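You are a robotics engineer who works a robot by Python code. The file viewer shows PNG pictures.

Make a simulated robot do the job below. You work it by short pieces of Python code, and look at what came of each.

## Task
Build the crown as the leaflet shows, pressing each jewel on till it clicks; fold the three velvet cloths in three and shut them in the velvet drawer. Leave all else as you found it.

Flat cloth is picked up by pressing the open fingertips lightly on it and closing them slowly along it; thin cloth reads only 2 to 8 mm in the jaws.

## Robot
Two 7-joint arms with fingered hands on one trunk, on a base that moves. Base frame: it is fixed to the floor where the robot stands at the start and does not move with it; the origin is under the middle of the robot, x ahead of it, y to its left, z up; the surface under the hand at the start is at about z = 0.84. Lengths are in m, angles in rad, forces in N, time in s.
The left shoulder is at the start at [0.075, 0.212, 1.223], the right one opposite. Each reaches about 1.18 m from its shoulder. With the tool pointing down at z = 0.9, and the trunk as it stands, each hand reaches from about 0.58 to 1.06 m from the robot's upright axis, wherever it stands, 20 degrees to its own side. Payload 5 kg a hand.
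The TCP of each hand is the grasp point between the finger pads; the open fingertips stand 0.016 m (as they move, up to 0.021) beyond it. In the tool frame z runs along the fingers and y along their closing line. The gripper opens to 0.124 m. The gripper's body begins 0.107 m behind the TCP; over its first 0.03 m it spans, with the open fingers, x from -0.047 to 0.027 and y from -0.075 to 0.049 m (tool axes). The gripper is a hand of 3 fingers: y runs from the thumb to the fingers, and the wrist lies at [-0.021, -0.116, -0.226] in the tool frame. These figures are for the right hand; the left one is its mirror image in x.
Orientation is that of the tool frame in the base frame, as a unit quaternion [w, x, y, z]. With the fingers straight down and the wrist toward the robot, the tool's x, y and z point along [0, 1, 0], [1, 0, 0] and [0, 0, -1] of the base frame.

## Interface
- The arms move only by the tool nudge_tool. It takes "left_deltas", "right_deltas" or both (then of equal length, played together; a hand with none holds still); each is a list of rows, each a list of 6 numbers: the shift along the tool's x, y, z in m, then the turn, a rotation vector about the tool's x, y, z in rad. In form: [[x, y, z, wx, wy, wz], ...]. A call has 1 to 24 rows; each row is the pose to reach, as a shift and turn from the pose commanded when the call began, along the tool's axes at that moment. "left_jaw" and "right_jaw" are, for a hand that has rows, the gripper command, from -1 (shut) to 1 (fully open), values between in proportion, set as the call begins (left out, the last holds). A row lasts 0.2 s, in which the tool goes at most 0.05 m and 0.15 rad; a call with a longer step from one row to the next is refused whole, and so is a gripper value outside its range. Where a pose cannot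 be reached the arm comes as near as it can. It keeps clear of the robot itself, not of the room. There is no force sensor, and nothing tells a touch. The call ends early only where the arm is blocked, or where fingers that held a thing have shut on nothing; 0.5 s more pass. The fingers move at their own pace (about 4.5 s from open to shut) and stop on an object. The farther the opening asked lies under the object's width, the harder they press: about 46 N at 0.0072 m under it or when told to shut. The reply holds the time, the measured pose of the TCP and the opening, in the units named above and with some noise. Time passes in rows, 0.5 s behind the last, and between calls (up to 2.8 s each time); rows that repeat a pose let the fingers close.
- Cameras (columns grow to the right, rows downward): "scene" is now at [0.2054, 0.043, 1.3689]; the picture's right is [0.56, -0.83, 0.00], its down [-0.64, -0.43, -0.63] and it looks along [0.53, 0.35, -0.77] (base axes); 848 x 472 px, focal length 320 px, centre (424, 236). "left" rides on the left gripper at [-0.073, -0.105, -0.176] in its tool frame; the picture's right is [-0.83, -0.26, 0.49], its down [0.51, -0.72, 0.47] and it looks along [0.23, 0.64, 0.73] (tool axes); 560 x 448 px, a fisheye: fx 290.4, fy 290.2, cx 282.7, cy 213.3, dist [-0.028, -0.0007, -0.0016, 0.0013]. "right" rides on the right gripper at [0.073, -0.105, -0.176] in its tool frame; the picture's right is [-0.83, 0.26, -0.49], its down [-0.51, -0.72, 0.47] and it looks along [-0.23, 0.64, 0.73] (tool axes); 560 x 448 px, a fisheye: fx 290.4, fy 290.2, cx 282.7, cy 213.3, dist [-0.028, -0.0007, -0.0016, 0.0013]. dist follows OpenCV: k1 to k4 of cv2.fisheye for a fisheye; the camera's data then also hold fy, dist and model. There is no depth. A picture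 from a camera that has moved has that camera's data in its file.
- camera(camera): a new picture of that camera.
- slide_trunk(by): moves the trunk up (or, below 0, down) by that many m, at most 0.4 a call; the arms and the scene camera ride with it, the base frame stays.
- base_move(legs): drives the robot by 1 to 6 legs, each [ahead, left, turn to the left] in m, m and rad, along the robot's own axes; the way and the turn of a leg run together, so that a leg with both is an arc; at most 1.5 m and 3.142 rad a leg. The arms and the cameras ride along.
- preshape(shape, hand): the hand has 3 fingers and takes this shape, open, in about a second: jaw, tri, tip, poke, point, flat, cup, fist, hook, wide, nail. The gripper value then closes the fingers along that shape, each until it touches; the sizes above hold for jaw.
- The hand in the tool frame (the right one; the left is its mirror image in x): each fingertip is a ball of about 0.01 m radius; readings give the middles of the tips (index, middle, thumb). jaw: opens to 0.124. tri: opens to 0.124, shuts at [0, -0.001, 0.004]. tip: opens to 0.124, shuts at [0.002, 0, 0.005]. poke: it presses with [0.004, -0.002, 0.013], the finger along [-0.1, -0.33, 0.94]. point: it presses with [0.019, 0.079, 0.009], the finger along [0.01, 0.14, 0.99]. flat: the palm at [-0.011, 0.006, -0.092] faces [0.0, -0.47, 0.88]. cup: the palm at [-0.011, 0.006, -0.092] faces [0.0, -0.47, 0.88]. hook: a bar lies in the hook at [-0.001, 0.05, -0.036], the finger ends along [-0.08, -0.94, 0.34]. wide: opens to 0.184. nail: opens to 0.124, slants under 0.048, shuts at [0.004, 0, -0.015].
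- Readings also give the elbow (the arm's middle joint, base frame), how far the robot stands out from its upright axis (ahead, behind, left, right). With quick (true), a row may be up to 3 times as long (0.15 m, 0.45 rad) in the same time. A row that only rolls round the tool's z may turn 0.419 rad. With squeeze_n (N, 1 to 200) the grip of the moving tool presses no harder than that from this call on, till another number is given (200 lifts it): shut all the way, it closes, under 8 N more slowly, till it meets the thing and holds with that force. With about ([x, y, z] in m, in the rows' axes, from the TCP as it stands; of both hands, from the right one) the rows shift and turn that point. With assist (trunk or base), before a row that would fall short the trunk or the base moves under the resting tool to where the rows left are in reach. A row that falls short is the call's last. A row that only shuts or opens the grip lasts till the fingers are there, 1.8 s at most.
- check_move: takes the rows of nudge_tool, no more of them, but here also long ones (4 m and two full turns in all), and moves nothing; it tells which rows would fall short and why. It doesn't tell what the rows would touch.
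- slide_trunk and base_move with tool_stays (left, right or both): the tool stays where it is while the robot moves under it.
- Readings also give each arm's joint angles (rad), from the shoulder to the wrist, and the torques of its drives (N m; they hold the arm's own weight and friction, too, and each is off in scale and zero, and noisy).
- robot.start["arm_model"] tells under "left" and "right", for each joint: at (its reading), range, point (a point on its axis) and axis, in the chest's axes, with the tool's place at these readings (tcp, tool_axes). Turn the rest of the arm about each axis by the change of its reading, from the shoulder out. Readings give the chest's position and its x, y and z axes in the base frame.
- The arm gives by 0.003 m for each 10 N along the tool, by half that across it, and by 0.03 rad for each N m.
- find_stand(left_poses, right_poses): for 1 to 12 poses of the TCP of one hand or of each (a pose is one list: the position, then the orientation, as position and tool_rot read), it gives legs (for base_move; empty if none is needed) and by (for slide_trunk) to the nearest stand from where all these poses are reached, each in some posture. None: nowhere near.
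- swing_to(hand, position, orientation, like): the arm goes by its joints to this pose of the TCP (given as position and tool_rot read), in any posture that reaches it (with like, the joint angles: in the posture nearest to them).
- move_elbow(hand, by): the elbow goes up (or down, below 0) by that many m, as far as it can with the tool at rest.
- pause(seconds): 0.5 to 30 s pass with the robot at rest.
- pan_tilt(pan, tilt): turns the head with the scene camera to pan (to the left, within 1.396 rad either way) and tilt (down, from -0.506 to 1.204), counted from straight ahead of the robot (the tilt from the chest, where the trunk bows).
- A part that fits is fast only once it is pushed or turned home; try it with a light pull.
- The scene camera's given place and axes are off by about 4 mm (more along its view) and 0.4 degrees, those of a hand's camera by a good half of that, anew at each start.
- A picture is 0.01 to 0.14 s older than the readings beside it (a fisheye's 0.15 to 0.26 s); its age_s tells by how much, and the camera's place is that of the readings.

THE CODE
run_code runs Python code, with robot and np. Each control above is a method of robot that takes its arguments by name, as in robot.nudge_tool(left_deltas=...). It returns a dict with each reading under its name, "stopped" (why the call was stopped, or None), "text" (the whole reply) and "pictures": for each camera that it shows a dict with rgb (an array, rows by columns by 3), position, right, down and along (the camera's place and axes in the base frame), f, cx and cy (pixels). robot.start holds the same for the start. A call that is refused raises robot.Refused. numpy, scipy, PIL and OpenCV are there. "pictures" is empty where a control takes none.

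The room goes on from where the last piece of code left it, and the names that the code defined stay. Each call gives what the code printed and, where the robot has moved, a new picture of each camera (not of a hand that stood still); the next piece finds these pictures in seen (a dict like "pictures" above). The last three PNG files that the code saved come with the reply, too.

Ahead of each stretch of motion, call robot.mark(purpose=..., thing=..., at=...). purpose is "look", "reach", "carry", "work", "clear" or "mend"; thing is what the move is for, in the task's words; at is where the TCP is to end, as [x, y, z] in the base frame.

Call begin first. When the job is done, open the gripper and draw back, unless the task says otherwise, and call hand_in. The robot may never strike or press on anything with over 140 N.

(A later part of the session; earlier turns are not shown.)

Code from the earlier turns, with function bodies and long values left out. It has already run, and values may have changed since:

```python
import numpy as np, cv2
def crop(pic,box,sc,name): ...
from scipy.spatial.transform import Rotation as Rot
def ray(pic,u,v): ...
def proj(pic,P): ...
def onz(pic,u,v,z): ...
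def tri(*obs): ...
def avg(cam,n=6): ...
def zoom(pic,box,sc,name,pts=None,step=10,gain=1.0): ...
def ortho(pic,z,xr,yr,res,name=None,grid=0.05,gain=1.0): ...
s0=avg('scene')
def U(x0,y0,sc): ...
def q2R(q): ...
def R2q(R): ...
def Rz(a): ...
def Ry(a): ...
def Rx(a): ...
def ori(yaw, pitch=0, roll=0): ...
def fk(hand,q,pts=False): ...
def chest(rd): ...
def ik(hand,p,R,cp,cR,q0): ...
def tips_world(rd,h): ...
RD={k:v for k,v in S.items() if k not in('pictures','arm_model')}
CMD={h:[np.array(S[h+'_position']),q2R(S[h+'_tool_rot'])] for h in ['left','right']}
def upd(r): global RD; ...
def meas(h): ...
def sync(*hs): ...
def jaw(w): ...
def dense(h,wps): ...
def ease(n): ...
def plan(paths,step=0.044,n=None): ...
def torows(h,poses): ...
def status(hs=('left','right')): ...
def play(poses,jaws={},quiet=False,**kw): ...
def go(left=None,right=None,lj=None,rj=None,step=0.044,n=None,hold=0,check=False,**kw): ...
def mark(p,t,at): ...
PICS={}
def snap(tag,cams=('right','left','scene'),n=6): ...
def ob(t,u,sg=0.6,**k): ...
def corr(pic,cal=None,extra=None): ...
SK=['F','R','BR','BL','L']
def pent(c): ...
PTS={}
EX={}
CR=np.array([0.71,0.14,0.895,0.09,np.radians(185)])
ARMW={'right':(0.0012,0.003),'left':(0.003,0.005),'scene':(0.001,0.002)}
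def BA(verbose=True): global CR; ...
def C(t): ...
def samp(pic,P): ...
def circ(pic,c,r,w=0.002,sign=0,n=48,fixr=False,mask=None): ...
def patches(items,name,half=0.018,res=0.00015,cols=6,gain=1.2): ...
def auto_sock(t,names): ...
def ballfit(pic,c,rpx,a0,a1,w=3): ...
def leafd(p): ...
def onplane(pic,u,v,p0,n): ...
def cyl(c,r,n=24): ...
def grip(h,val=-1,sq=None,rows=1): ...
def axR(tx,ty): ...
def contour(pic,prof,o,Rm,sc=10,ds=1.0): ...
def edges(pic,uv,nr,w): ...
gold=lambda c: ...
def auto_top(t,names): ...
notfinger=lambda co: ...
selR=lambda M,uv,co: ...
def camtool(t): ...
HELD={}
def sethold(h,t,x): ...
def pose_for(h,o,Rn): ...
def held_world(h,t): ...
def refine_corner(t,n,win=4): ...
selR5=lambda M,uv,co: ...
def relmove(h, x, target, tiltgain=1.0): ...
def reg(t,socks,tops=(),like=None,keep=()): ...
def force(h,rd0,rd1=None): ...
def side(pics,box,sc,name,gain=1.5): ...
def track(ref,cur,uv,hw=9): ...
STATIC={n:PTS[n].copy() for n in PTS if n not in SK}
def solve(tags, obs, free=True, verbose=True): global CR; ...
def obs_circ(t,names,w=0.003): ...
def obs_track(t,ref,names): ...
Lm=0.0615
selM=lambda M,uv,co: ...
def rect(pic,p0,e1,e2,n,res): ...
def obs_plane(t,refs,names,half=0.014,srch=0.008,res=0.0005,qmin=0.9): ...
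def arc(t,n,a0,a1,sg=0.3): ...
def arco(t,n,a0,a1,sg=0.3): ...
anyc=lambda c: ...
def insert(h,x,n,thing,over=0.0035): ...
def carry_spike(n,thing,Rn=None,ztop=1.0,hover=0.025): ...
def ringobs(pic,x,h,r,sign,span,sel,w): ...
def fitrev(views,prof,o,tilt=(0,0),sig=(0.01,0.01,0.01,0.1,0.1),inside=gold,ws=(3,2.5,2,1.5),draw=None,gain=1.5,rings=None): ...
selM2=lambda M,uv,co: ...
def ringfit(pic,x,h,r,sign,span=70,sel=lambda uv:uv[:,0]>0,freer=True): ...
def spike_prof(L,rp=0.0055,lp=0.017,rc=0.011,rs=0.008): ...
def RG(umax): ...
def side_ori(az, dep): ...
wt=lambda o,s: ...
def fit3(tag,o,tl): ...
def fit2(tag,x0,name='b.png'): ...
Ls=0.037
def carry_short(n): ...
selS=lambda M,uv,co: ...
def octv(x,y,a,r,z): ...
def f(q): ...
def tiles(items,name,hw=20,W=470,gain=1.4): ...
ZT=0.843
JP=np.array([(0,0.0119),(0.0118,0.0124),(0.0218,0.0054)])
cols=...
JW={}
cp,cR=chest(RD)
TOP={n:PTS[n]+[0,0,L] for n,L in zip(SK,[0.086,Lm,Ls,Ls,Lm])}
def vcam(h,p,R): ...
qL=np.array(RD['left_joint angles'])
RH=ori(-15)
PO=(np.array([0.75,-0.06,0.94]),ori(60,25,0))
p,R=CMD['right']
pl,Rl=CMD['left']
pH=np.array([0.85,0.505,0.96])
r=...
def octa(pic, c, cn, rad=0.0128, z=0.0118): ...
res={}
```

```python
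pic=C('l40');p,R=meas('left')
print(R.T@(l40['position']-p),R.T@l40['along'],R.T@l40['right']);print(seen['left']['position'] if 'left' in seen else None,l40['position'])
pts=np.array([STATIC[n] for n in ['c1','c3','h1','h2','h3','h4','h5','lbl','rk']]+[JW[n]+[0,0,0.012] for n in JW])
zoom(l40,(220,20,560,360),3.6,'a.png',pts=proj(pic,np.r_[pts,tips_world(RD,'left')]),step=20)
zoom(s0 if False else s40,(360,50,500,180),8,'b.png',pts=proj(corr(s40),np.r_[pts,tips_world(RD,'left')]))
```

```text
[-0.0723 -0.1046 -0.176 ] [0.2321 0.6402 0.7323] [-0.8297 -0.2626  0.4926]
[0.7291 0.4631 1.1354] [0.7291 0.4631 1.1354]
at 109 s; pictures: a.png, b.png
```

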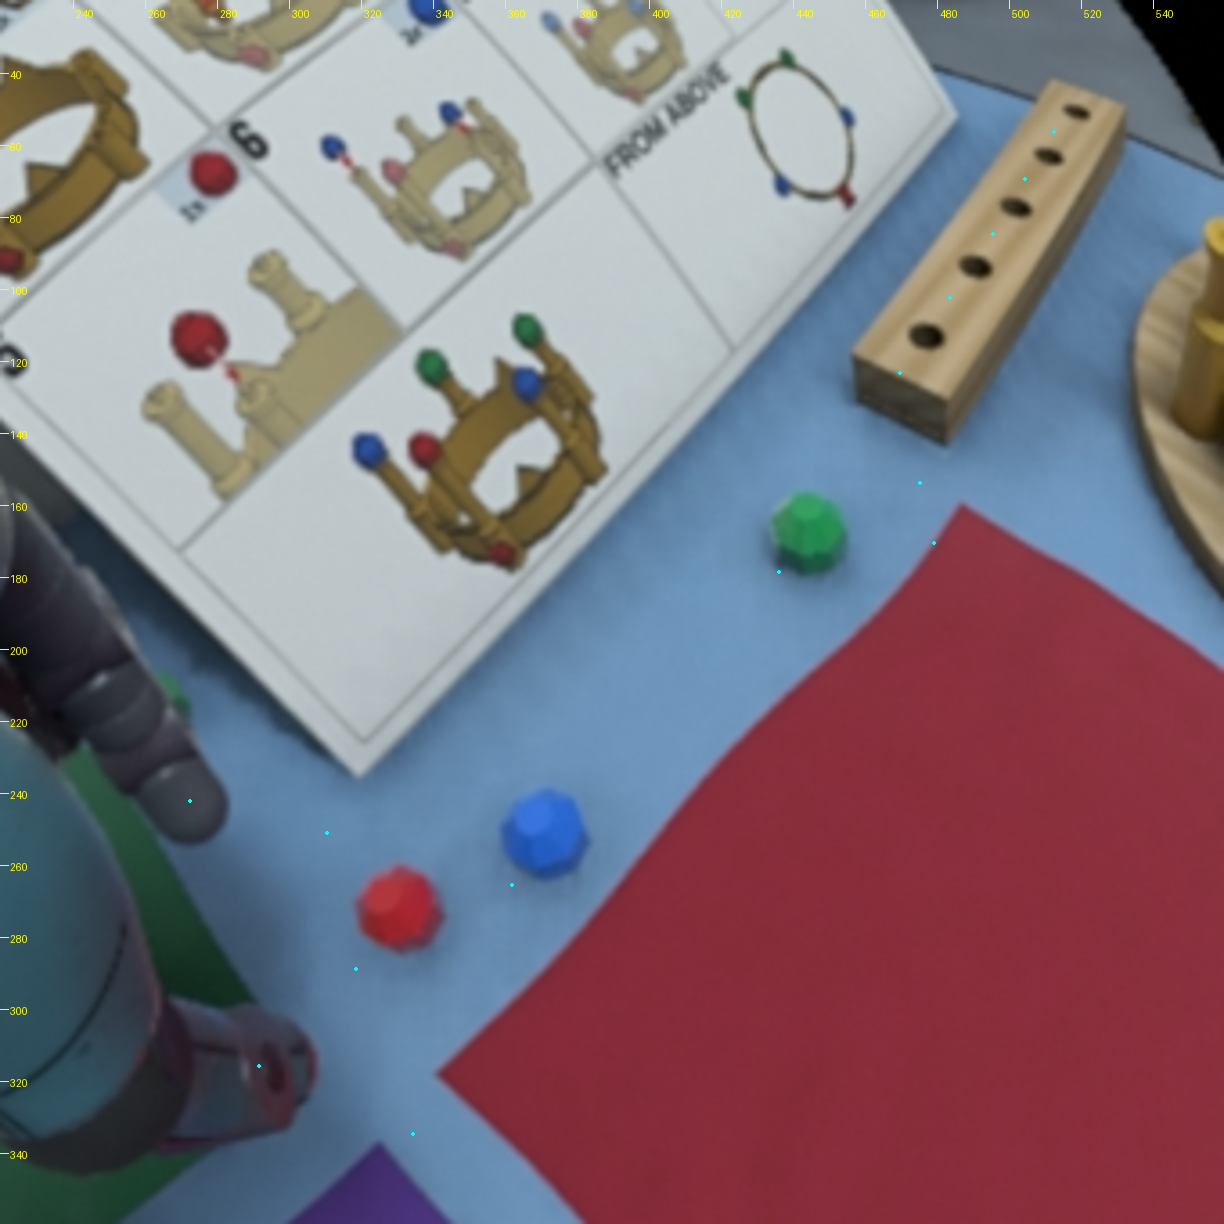

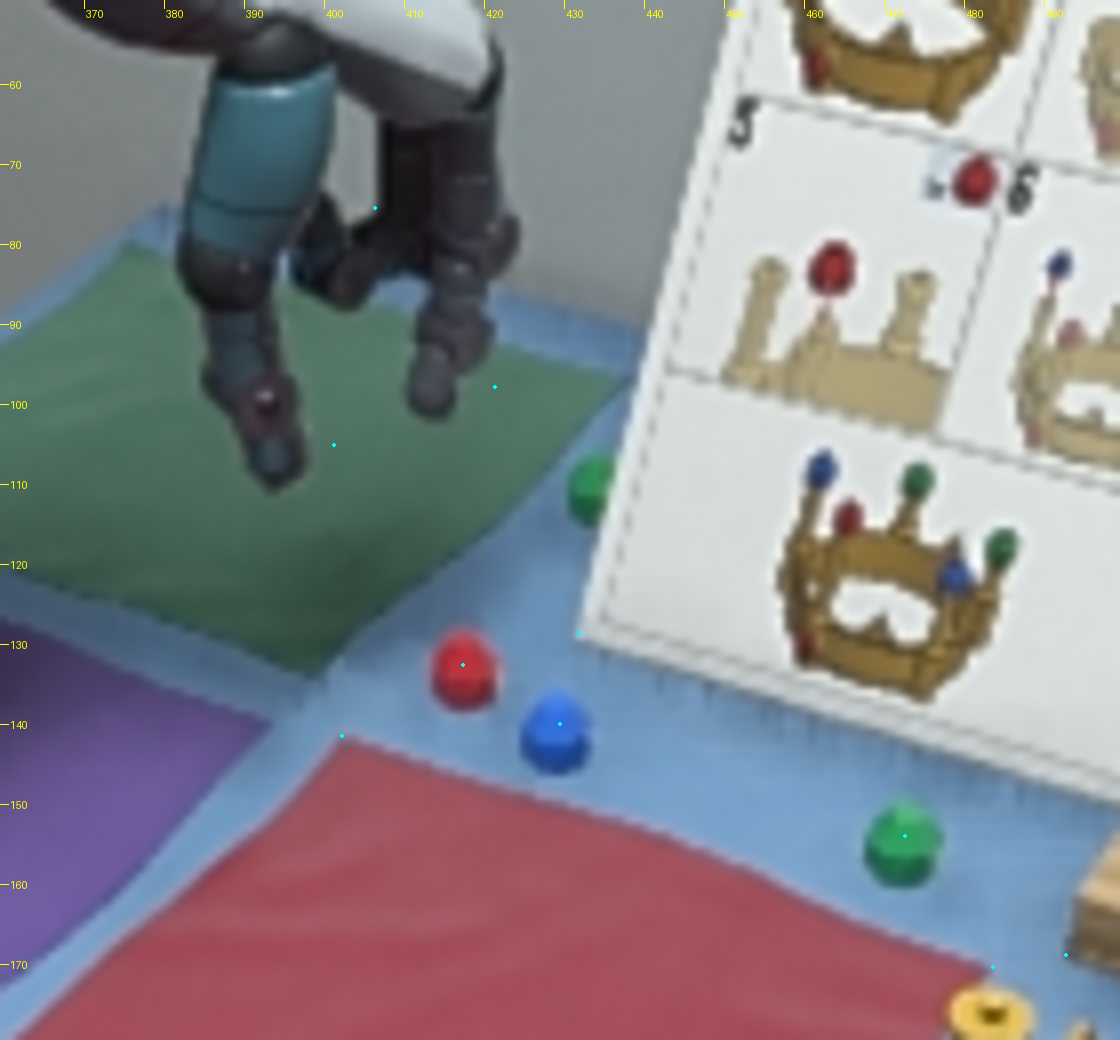

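```python
ARMW['left']=(0.012,0.015)
u=U(220,20,3.6)
man=lambda t,u,sg,**k:[(t,n,np.array(u(*xy)),sg) for n,xy in k.items()]
solve(['l40'],man('l40',u,0.6,c1=(962,504),c3=(437,1074),h1=(927,335),h2=(976,266),h3=(1016,207),h4=(1049,156),h5=(1076,112),rk=(945,446)),free=False)
solve(['l40'],obs_circ('l40',['h1','h2','h3','h4','h5'])+man('l40',u,0.7,c1=(962,504),c3=(437,1074),rk=(945,446),lbl=(359,778)),free=False)
pw,Rw=camtool('l40');print('tool world - told',pw-meas('left')[0],np.degrees(Rot.from_matrix(Rw@meas('left')[1].T).as_rotvec()))
res={}
for n,cn in [('red','red'),('blue1','blue'),('green1','green')]:
    x=fitrev([(C('l40'),None)],JP,np.r_[JW[n][:2],ZT],sig=(.01,.01,.00005,.001,.001),inside=cols[cn],ws=(5,4,3,2,1.5));a=octa(C('l40'),x[:3],cn);res[n]=(x[:3],a);print(n,x[:3],'corner angle',a)
tiles([(C('l40'),np.r_[octv(*c[:2],np.radians(a),0.0128,ZT+0.0118),octv(*c[:2],np.radians(a),0.0055,ZT+0.0218)]) for c,a in res.values()],'a.png',gain=1.1)
```

```text
crown moved [0. 0. 0.] ex {'l40': [-5.6, 13.8, -3.5, 0.5, 3.3, 29.2]}
res [('l40', 'c1', [-1.0, -0.6]), ('l40', 'c3', [0.2, 0.4]), ('l40', 'h5', [0.6, 0.1]), ('l40', 'rk', [0.0, -0.5])]
crown moved [0. 0. 0.] ex {'l40': [-7.4, 13.4, -3.3, 3.0, -3.9, 28.2]}
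res [('l40', 'c1', [-0.8, -0.5]), ('l40', 'c3', [0.9, 0.6]), ('l40', 'rk', [0.1, -0.4]), ('l40', 'lbl', [-0.4, -0.3])]
tool world - told [-0.0081  0.0173 -0.0027] [ 0.1746 -0.2229  1.6139]
fit o [0.8694 0.501  0.843 ] tilt deg [-0. -0.] sd mm/deg [0.21 0.15 0.05 0.06 0.06] n [41] med 0.29
octagon [(0, np.float64(11.4)), (3, np.float64(11.7)), (6, np.float64(14.3)), (9, np.float64(15.9)), (12, np.float64(18.4)), (15, np.float64(22.2)), (18, np.float64(21.4)), (21, np.float64(23.0)), (24, np.float64(24.4)), (27, np.float64(24.7)), (30, np.float64(24.2)), (33, np.float64(21.5)), (36, np.float64(19.2)), (39, np.float64(16.6)), (42, np.float64(12.6))]
red [0.8694 0.501  0.843 ] corner angle 0.0
fit o [0.8575 0.4539 0.843 ] tilt deg [ 0. -0.] sd mm/deg [0.14 0.11 0.05 0.06 0.06] n [68] med 0.27
octagon [(0, np.float64(9.8)), (3, np.float64(9.8)), (6, np.float64(13.1)), (9, np.float64(17.4)), (12, np.float64(19.7)), (15, np.float64(24.0)), (18, np.float64(25.8)), (21, np.float64(25.7)), (24, np.float64(24.4)), (27, np.float64(22.6)), (30, np.float64(24.3)), (33, np.float64(20.5)), (36, np.float64(18.0)), (39, np.float64(14.2)), (42, np.float64(11.3))]
blue1 [0.8575 0.4539 0.843 ] corner angle 1.5000000000000002
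fit o [0.8681 0.3235 0.843 ] tilt deg [-0.  0.] sd mm/deg [0.2  0.21 0.05 0.06 0.06] n [46] med 0.36
octagon [(0, np.float64(19.1)), (3, np.float64(20.0)), (6, np.float64(19.7)), (9, np.float64(20.0)), (12, np.float64(19.3)), (15, np.float64(17.7)), (18, np.float64(15.7)), (21, np.float64(14.5)), (24, np.float64(12.2)), (27, np.float64(8.8)), (30, np.float64(8.2)), (33, np.float64(8.6)), (36, np.float64(10.0)), (39, np.float64(12.1)), (42, np.float64(15.5))]
green1 [0.8681 0.3235 0.843 ] corner angle 31.5
at 109 s; pictures: a.png
```

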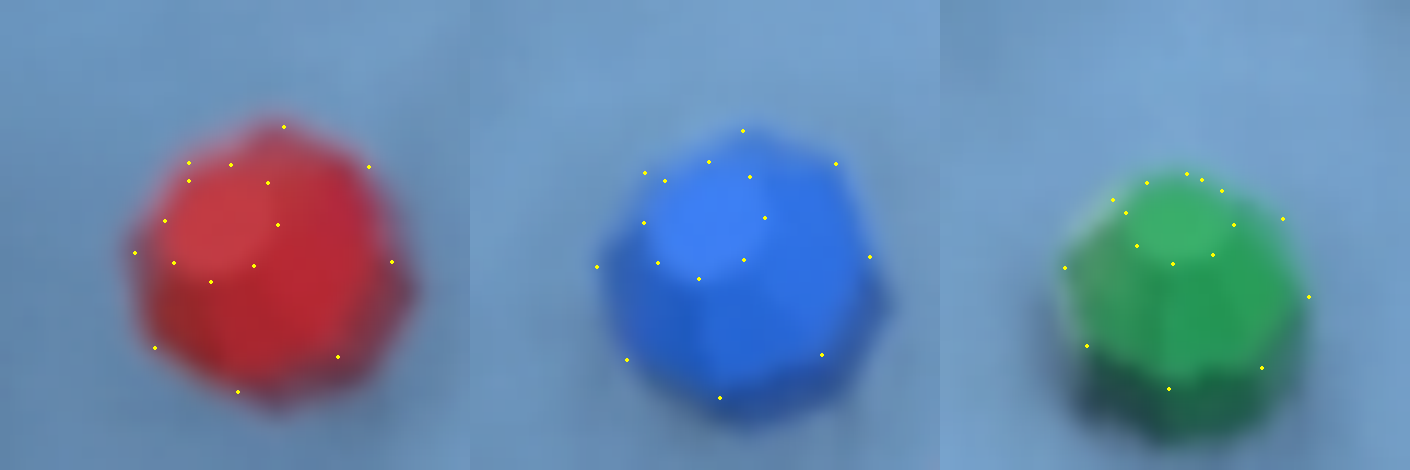

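```python
XF={}
def setxf(t):
    h=PICS[t]['cam'];rd=PICS[t]['rd'];pw,Rw=camtool(t);pt=np.array(rd[h+'_position']);dR=Rw@q2R(rd[h+'_tool_rot']).T
    XF[h]=(dR,pw-dR@pt)
def told(h,p,R=None):
    dR,t=XF[h];return dR.T@(np.array(p)-t) if R is None else (dR.T@(np.array(p)-t),dR.T@R)
def exfrom(t,h=None):
    h=h or PICS[t]['cam'];dR,tt=XF[h];c=corr(PICS[t])['position'];EX[t]=np.r_[dR@c+tt-c,Rot.from_matrix(dR).as_rotvec()]
setxf('l40')
JW.update({n:v[0] for n,v in res.items()});JA={n:v[1] for n,v in res.items()}
OFFL=np.array([-0.001,-0.001,0])
RJ=ori(-21.5);g=JW['red']-RJ@OFFL;g[2]=0.860
mark('reach','red jewel',told('left',g))
r=go(left=[told('left',g+[-0.003,0,0.045],RJ),told('left',g+[0,0,0.02],RJ),told('left',g,RJ)],step=0.025)
snap(41,('left',));exfrom('l41')
x=fitrev([(C('l41'),None)],JP,JW['red'],sig=(.005,.005,.00005,.001,.001),inside=cols['red'],ws=(4,3,2,1.5),draw='b.png')
p,R=camtool('l41');print('jewel in tool',R.T@(x[:3]-p),p,RD['left_fingertips'])
zoom(l41,(200,150,380,340),6,'a.png',pts=proj(corr(l41),tips_world(RD,'left')),gain=1.4)
```

```text
t 111.1
left pos [0.8779 0.4829 0.8633] err mm [ 0.0893 -0.2064  0.6139] rot err deg [-0.24 -0.22 -0.14] open 0.041
fit o [0.8714 0.5002 0.843 ] tilt deg [-0.   -0.01] sd mm/deg [0.13 0.09 0.05 0.06 0.06] n [60] med 0.31
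jewel in tool [-0.0007  0.0009  0.0176] [0.8708 0.5013 0.8606] [[-0.0014, 0.0322, 0.0058], [0.0128, -0.0039, -0.0571], [0.0004, -0.0338, 0.0034]]
at 111 s; pictures: scene, left, b.png, a.png
```

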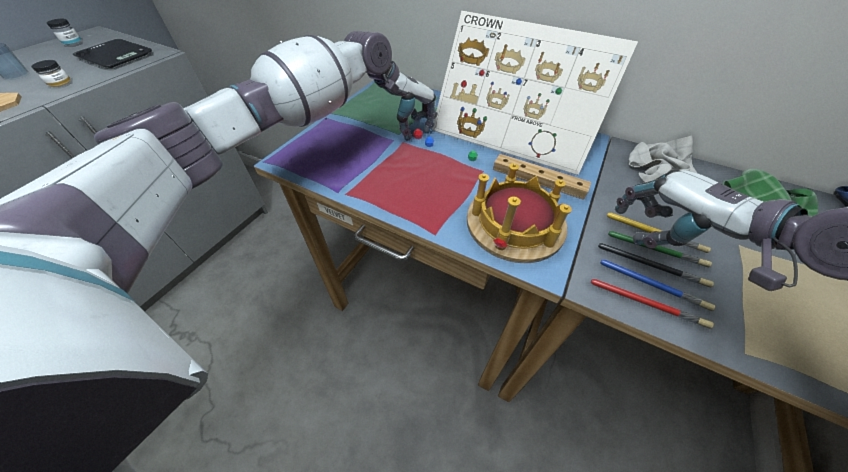

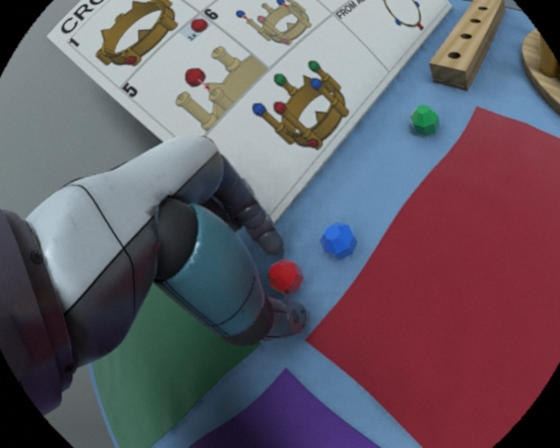

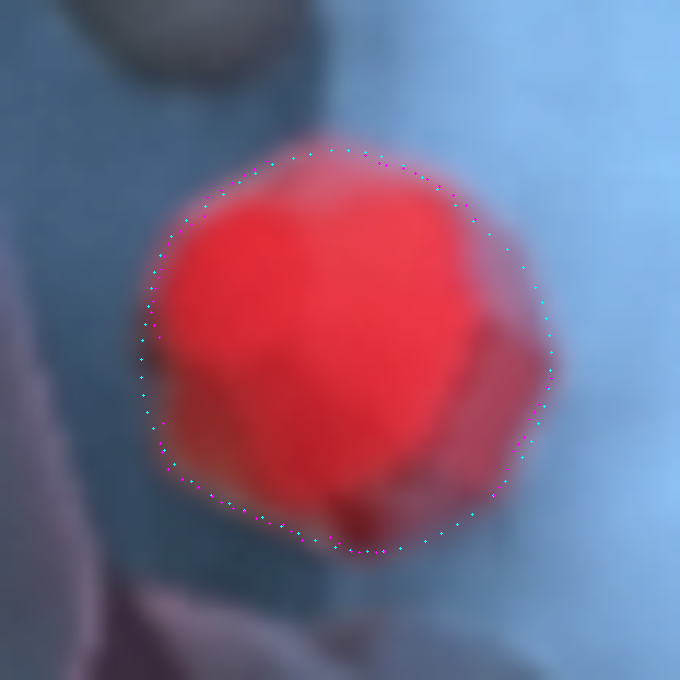

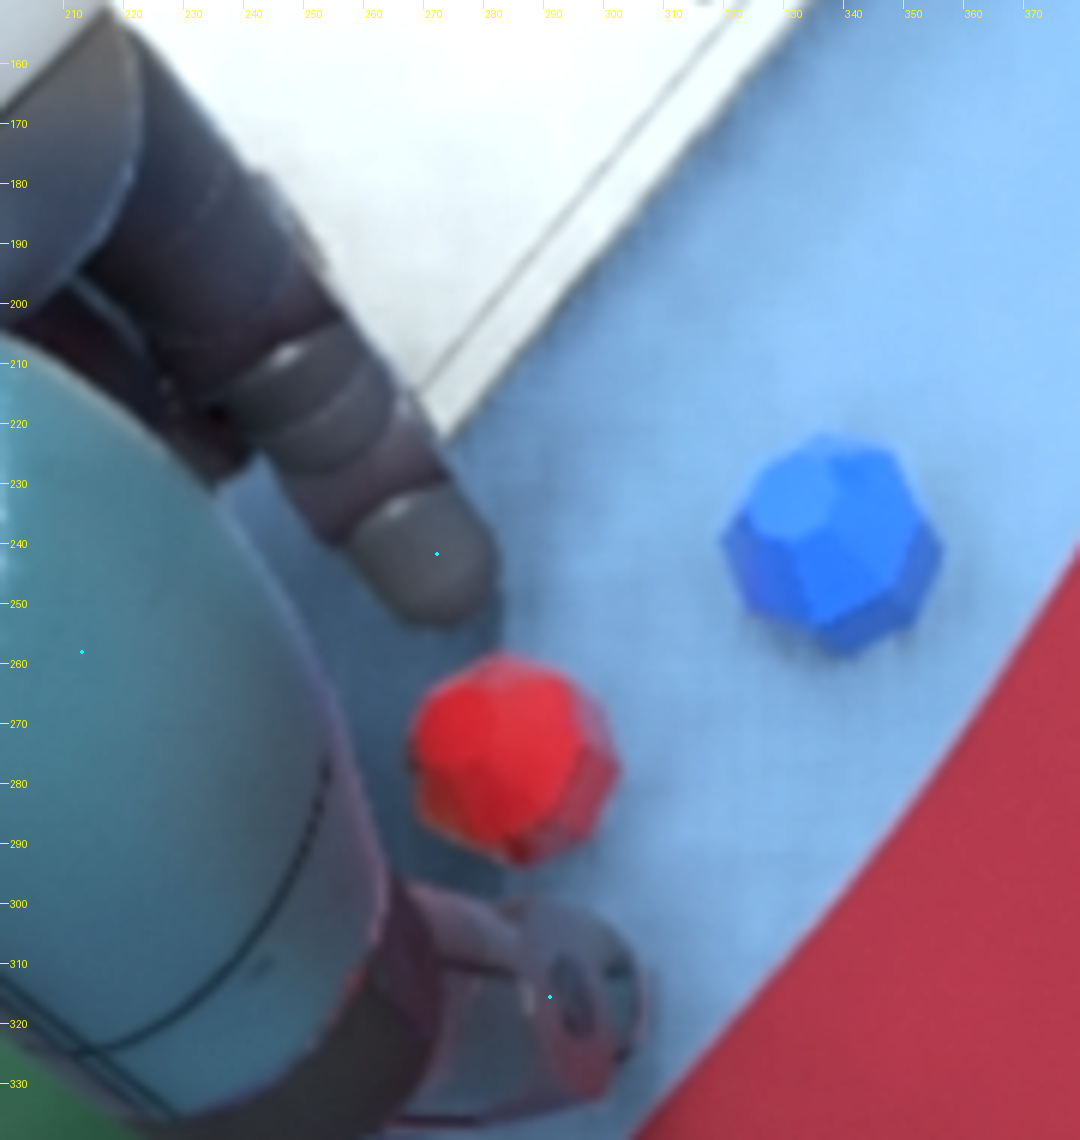

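```python
pc,Rc=CMD['left'];d=Rc@np.array([0,0.001,0.002]);rd0=RD
r=play({'left':[(pc+d,Rc)]*5},{'left':-1},squeeze_n=20);print(RD['left_fingertips']);force('left',rd0)
snap(42,('left',));exfrom('l42')
side([l41,l42],(240,220,330,330),7.5,'a.png',1.4)
```

```text
t 112.6
left pos [0.8794 0.4825 0.8631] err mm [ 0.6774 -0.2078  2.4163] rot err deg [-0.37 -0.45  0.02] open 0.0186
[[-0.0021, 0.0184, 0.0048], [0.0132, -0.0052, -0.0604], [0.0002, -0.0194, 0.0035]]
push force on the world ~ [-0.2  0.3 -3.5] dtau [-1.48 -0.81 -2.43 -0.95 -0.41 -0.56  0.  ]
at 113 s; pictures: scene, left, a.png
```

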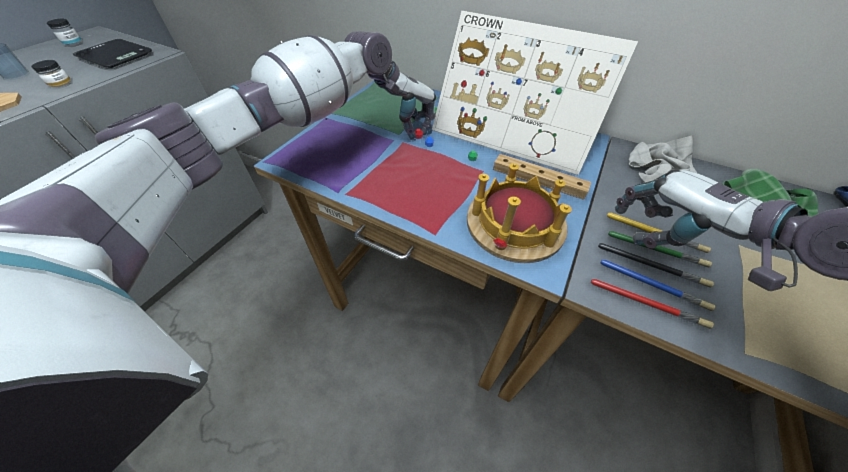

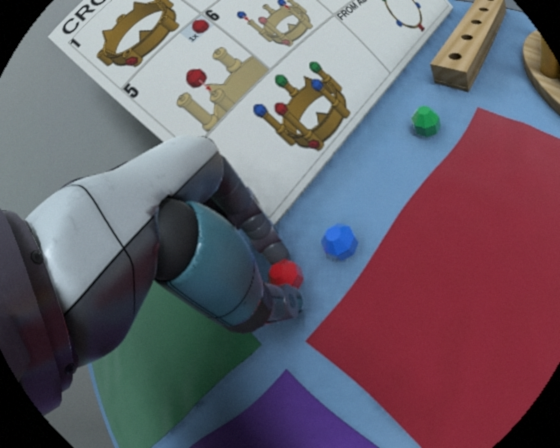

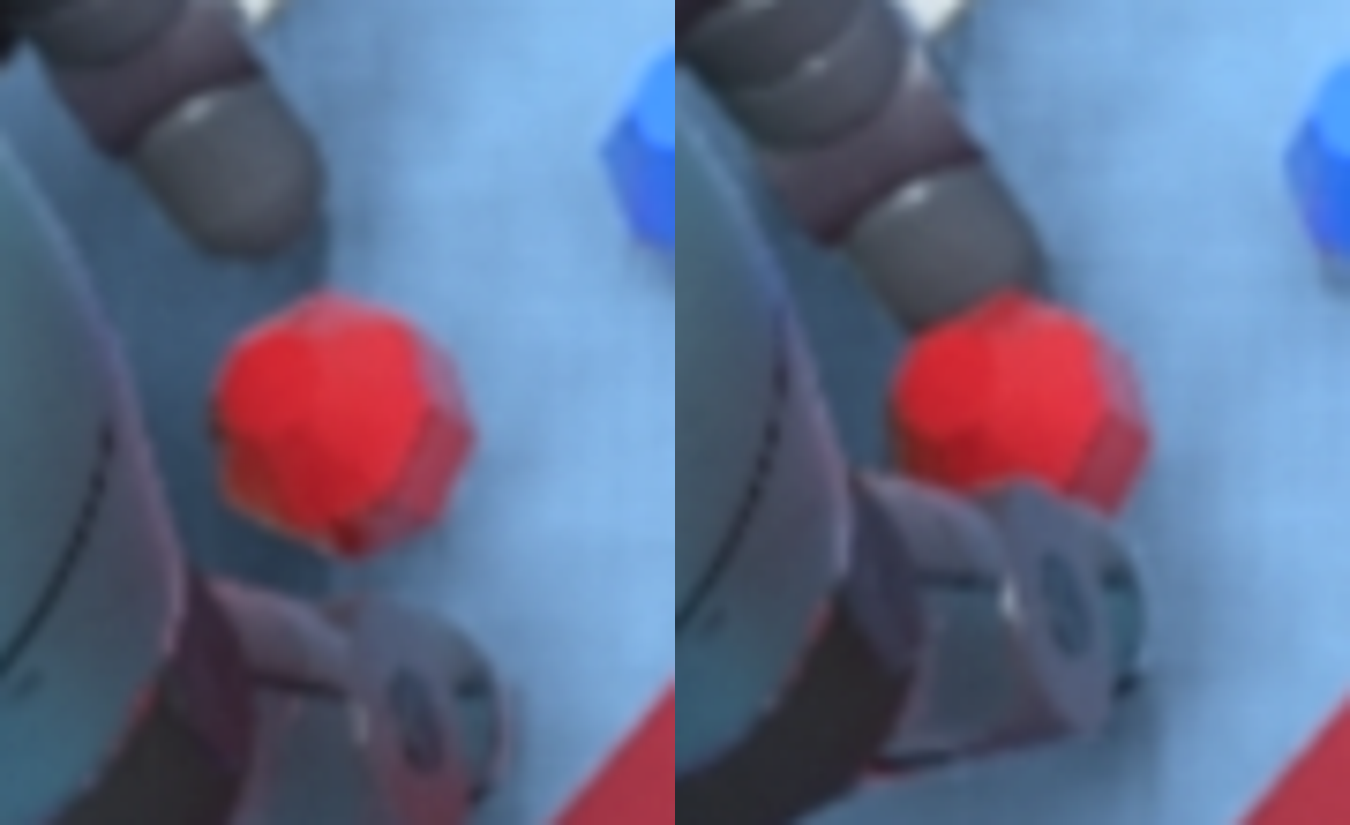

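```python
HELD['left']=(np.array([-0.0007,0.0005,0.0174]),np.array([0,0,-1.]))
RC=ori(-25)
P1=told('left',*pose_for('left',TOP['F']+[0,0,0.024],RC))
pc,Rc=CMD['left']
W=[(pc+[-0.004,-0.002,0.035],Rc),(pc*0.7+P1[0]*0.3+[0,0,0.075],P1[1]),(pc*0.2+P1[0]*0.8+[0,0,0.05],P1[1]),(P1[0]+[0.003,0.005,0.008],P1[1]),P1]
r=go(left=W,check=True)
assert 'every row is in reach' in r['text']
mark('carry','red jewel',P1[0])
poses=plan({'left':W},step=0.042);poses['left']=[(pc+[0,0,0.008],Rc)]+poses['left']
r=play(poses);print(RD['left_fingertips'],RD['left_joint angles'])
snap(43);exfrom('l43')
zoom(l43,(200,130,440,380),4.5,'a.png',pts=proj(C('l43'),np.array([TOP[n] for n in SK])),gain=1.3,step=20)
zoom(r43,(100,0,220,120),9,'b.png',gain=1.4)
```

```text
14 rows: every row is in reach
left fingertips at the last pose, as now bent (base frame): [[0.641, 0.111, 1.025], [0.626, 0.135, 1.09], [0.608, 0.13, 1.027]]
t 116.1
left pos [0.6247 0.1212 1.0296] err mm [-0.0556 -0.078  -0.047 ] rot err deg [-0.11  0.01  0.11] open 0.0163
[[-0.0021, 0.0184, 0.0048], [0.0133, -0.0029, -0.0708], [0.0002, -0.0194, 0.0035]] [1.607, 0.918, -0.949, 2.264, 1.07, -1.454, 0.731]
at 116 s; pictures: scene, left, a.png, b.png
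```

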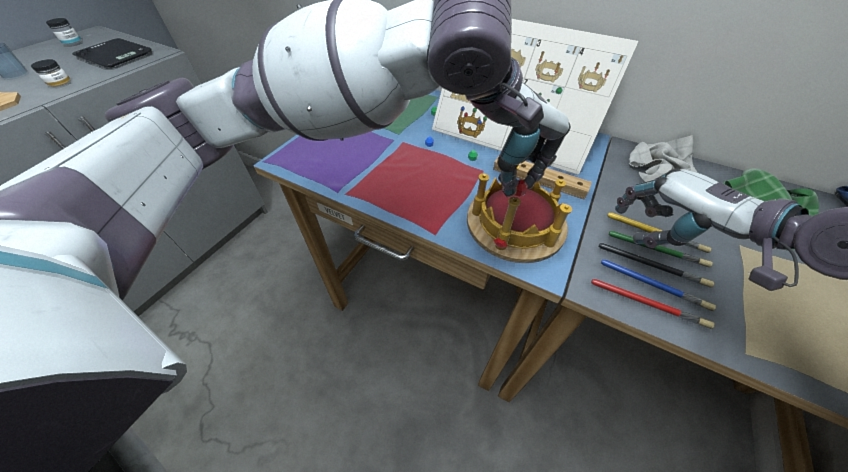

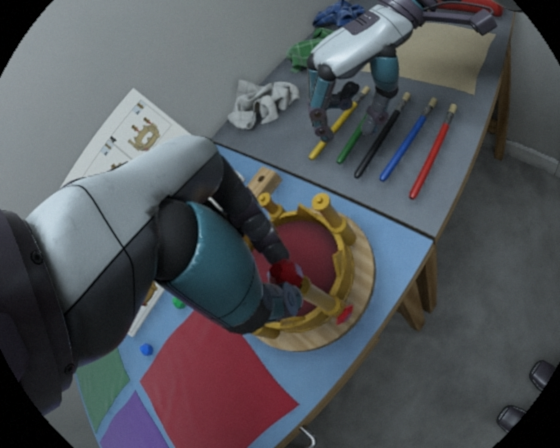

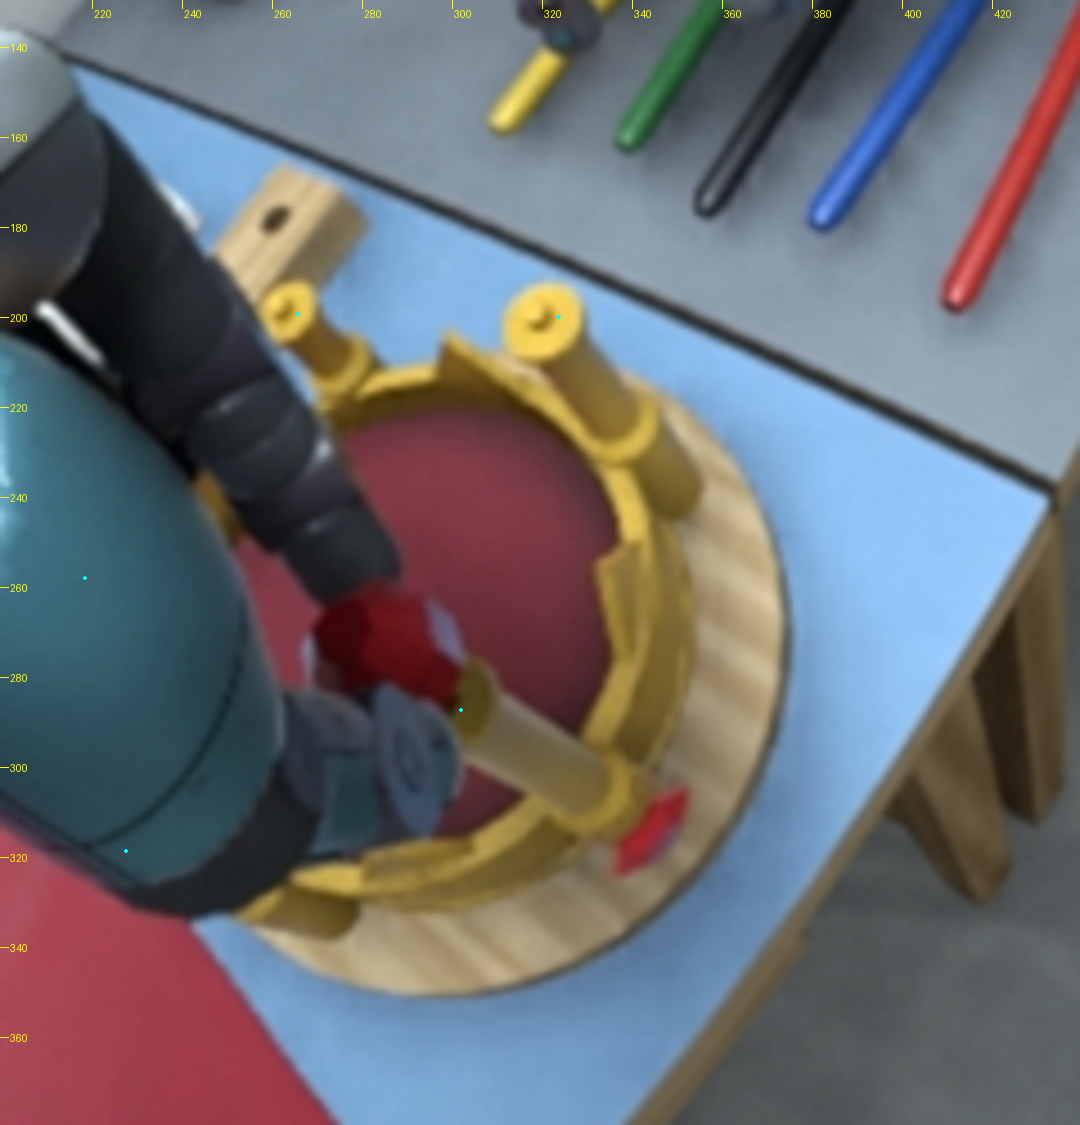

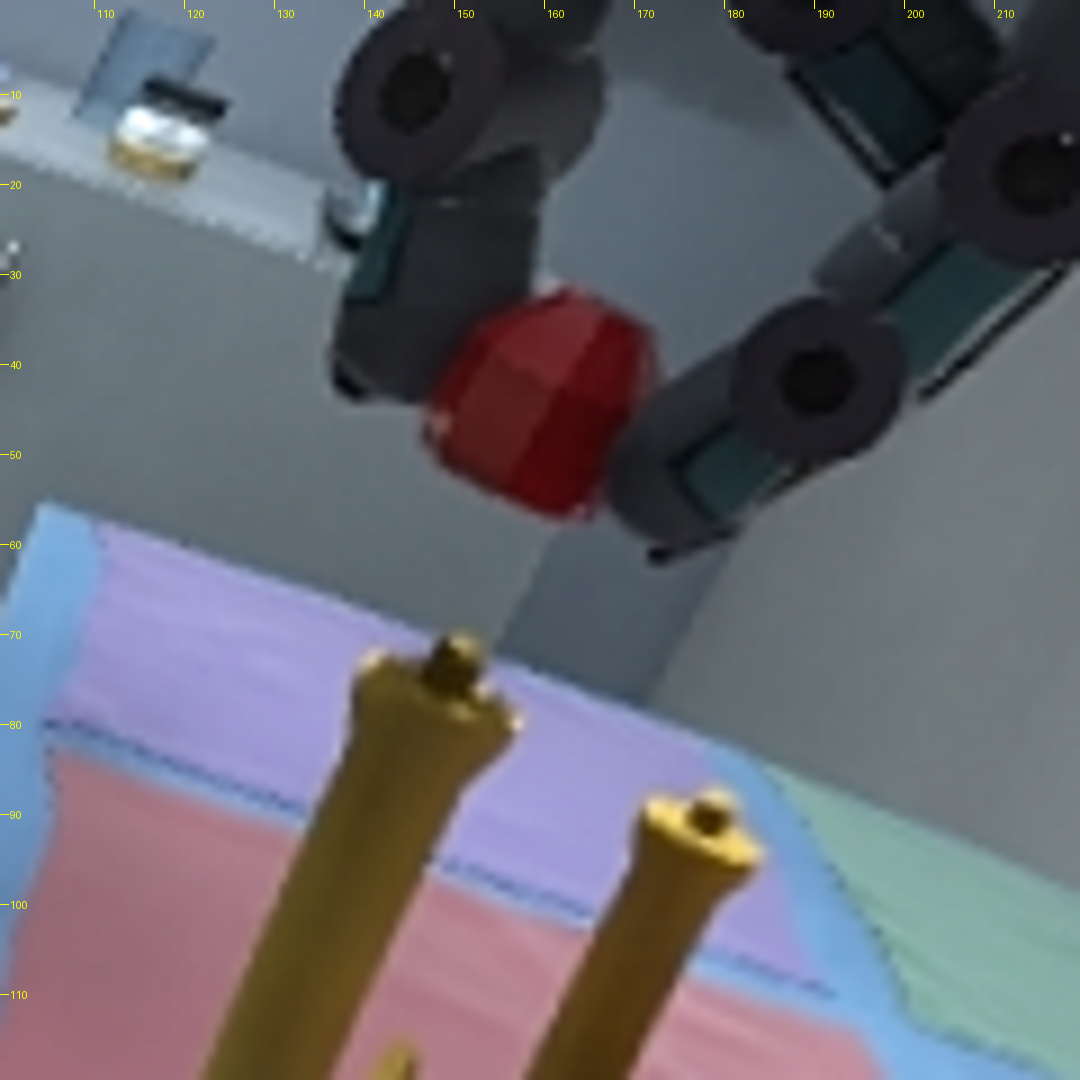

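```python
LEN=dict(zip(SK,[0.086,Lm,Ls,Ls,Lm]))
_pent=pent
def pent(c):
    P={n:np.array([c[0]+c[3]*np.cos(c[4]+i*2*np.pi/5),c[1]+c[3]*np.sin(c[4]+i*2*np.pi/5),c[2]]) for i,n in enumerate(SK)}
    for n in SK: P['T'+n]=P[n]+[0,0,LEN[n]]
    return P
PTS.update(pent(CR))
def spike_prof(L,rp=0.0057,lp=0.017,rc=0.011,rs=0.008):
    return np.array([(-lp,rp-0.001),(-lp+0.0015,rp),(-1e-5,rp),(0,rc),(0.004,rc),(0.009,rs),(L-0.008,rs),(L-0.002,0.0105),(L,0.0105),(L+1e-5,0.003),(L+0.006,0.003)])
import io,contextlib
def quiet(f,*a,**k):
    with contextlib.redirect_stdout(io.StringIO()): return f(*a,**k)
def obs_top(t,names,sel=None,ws=(5,4,3,2,1.5),sg=0.25,hmin=0.025,draw=None):
    out=[];pic=C(t)
    for n in names:
        L=LEN[n];pr=spike_prof(L)[5:];s=lambda M,uv,co:(M[:,2]>L-hmin)&(True if sel is None else sel(M,uv,co))
        x=quiet(fitrev,[(pic,s)],pr,PTS[n],sig=(.004,.004,.004,1e-4,1e-4),ws=ws,inside=lambda c:(c[:,2]<0.72*c[:,0])&(c[:,1]>0.55*c[:,0]),draw=draw)
        out.append((t,'T'+n,proj(pic,x[:3]+[0,0,L]),sg))
    return out
ARMW['right']=(0.004,0.008)
u=U(90,50,6.5)
solve(['r40'],man('r40',u,0.8,TF=(384,178),TL=(569,283),TR=(707,657),TBL=(920,577),TBR=(1080,843),c2=(12,514),c3=(690,422),h4=(1187,1023)),free=False)
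o_=obs_top('r40',SK,ws=(2,1.5,1.5));solve(['r40'],o_+man('r40',u,0.8,c2=(12,514),c3=(690,422),h4=(1187,1023)),free=True)
tiles([(C('r40'),np.r_[cyl(PTS['T'+n],0.0105,16),cyl(PTS['T'+n]+[0,0,0.006],0.003,6)]) for n in SK],'a.png',hw=16)
```

```text
crown moved [ 0. -0. -0.] ex {'r40': [-2.9, -5.7, 2.4, -11.7, 1.4, 4.5]}
res [('r40', 'TL', [0.5, -1.0]), ('r40', 'TBR', [-0.9, -0.5]), ('r40', 'c3', [-1.5, -0.1]), ('r40', 'h4', [10.8, 21.3])]
crown moved [ 0.99 -6.02 -0.1 ] ex {'r40': [-1.3, -10.7, 0.2, -7.3, 4.1, 5.1]}
res [('r40', 'TL', [0.4, -0.1]), ('r40', 'c2', [0.1, -1.2]), ('r40', 'c3', [-1.9, -0.7]), ('r40', 'h4', [10.0, 18.6])]
at 116 s; pictures: a.png
```

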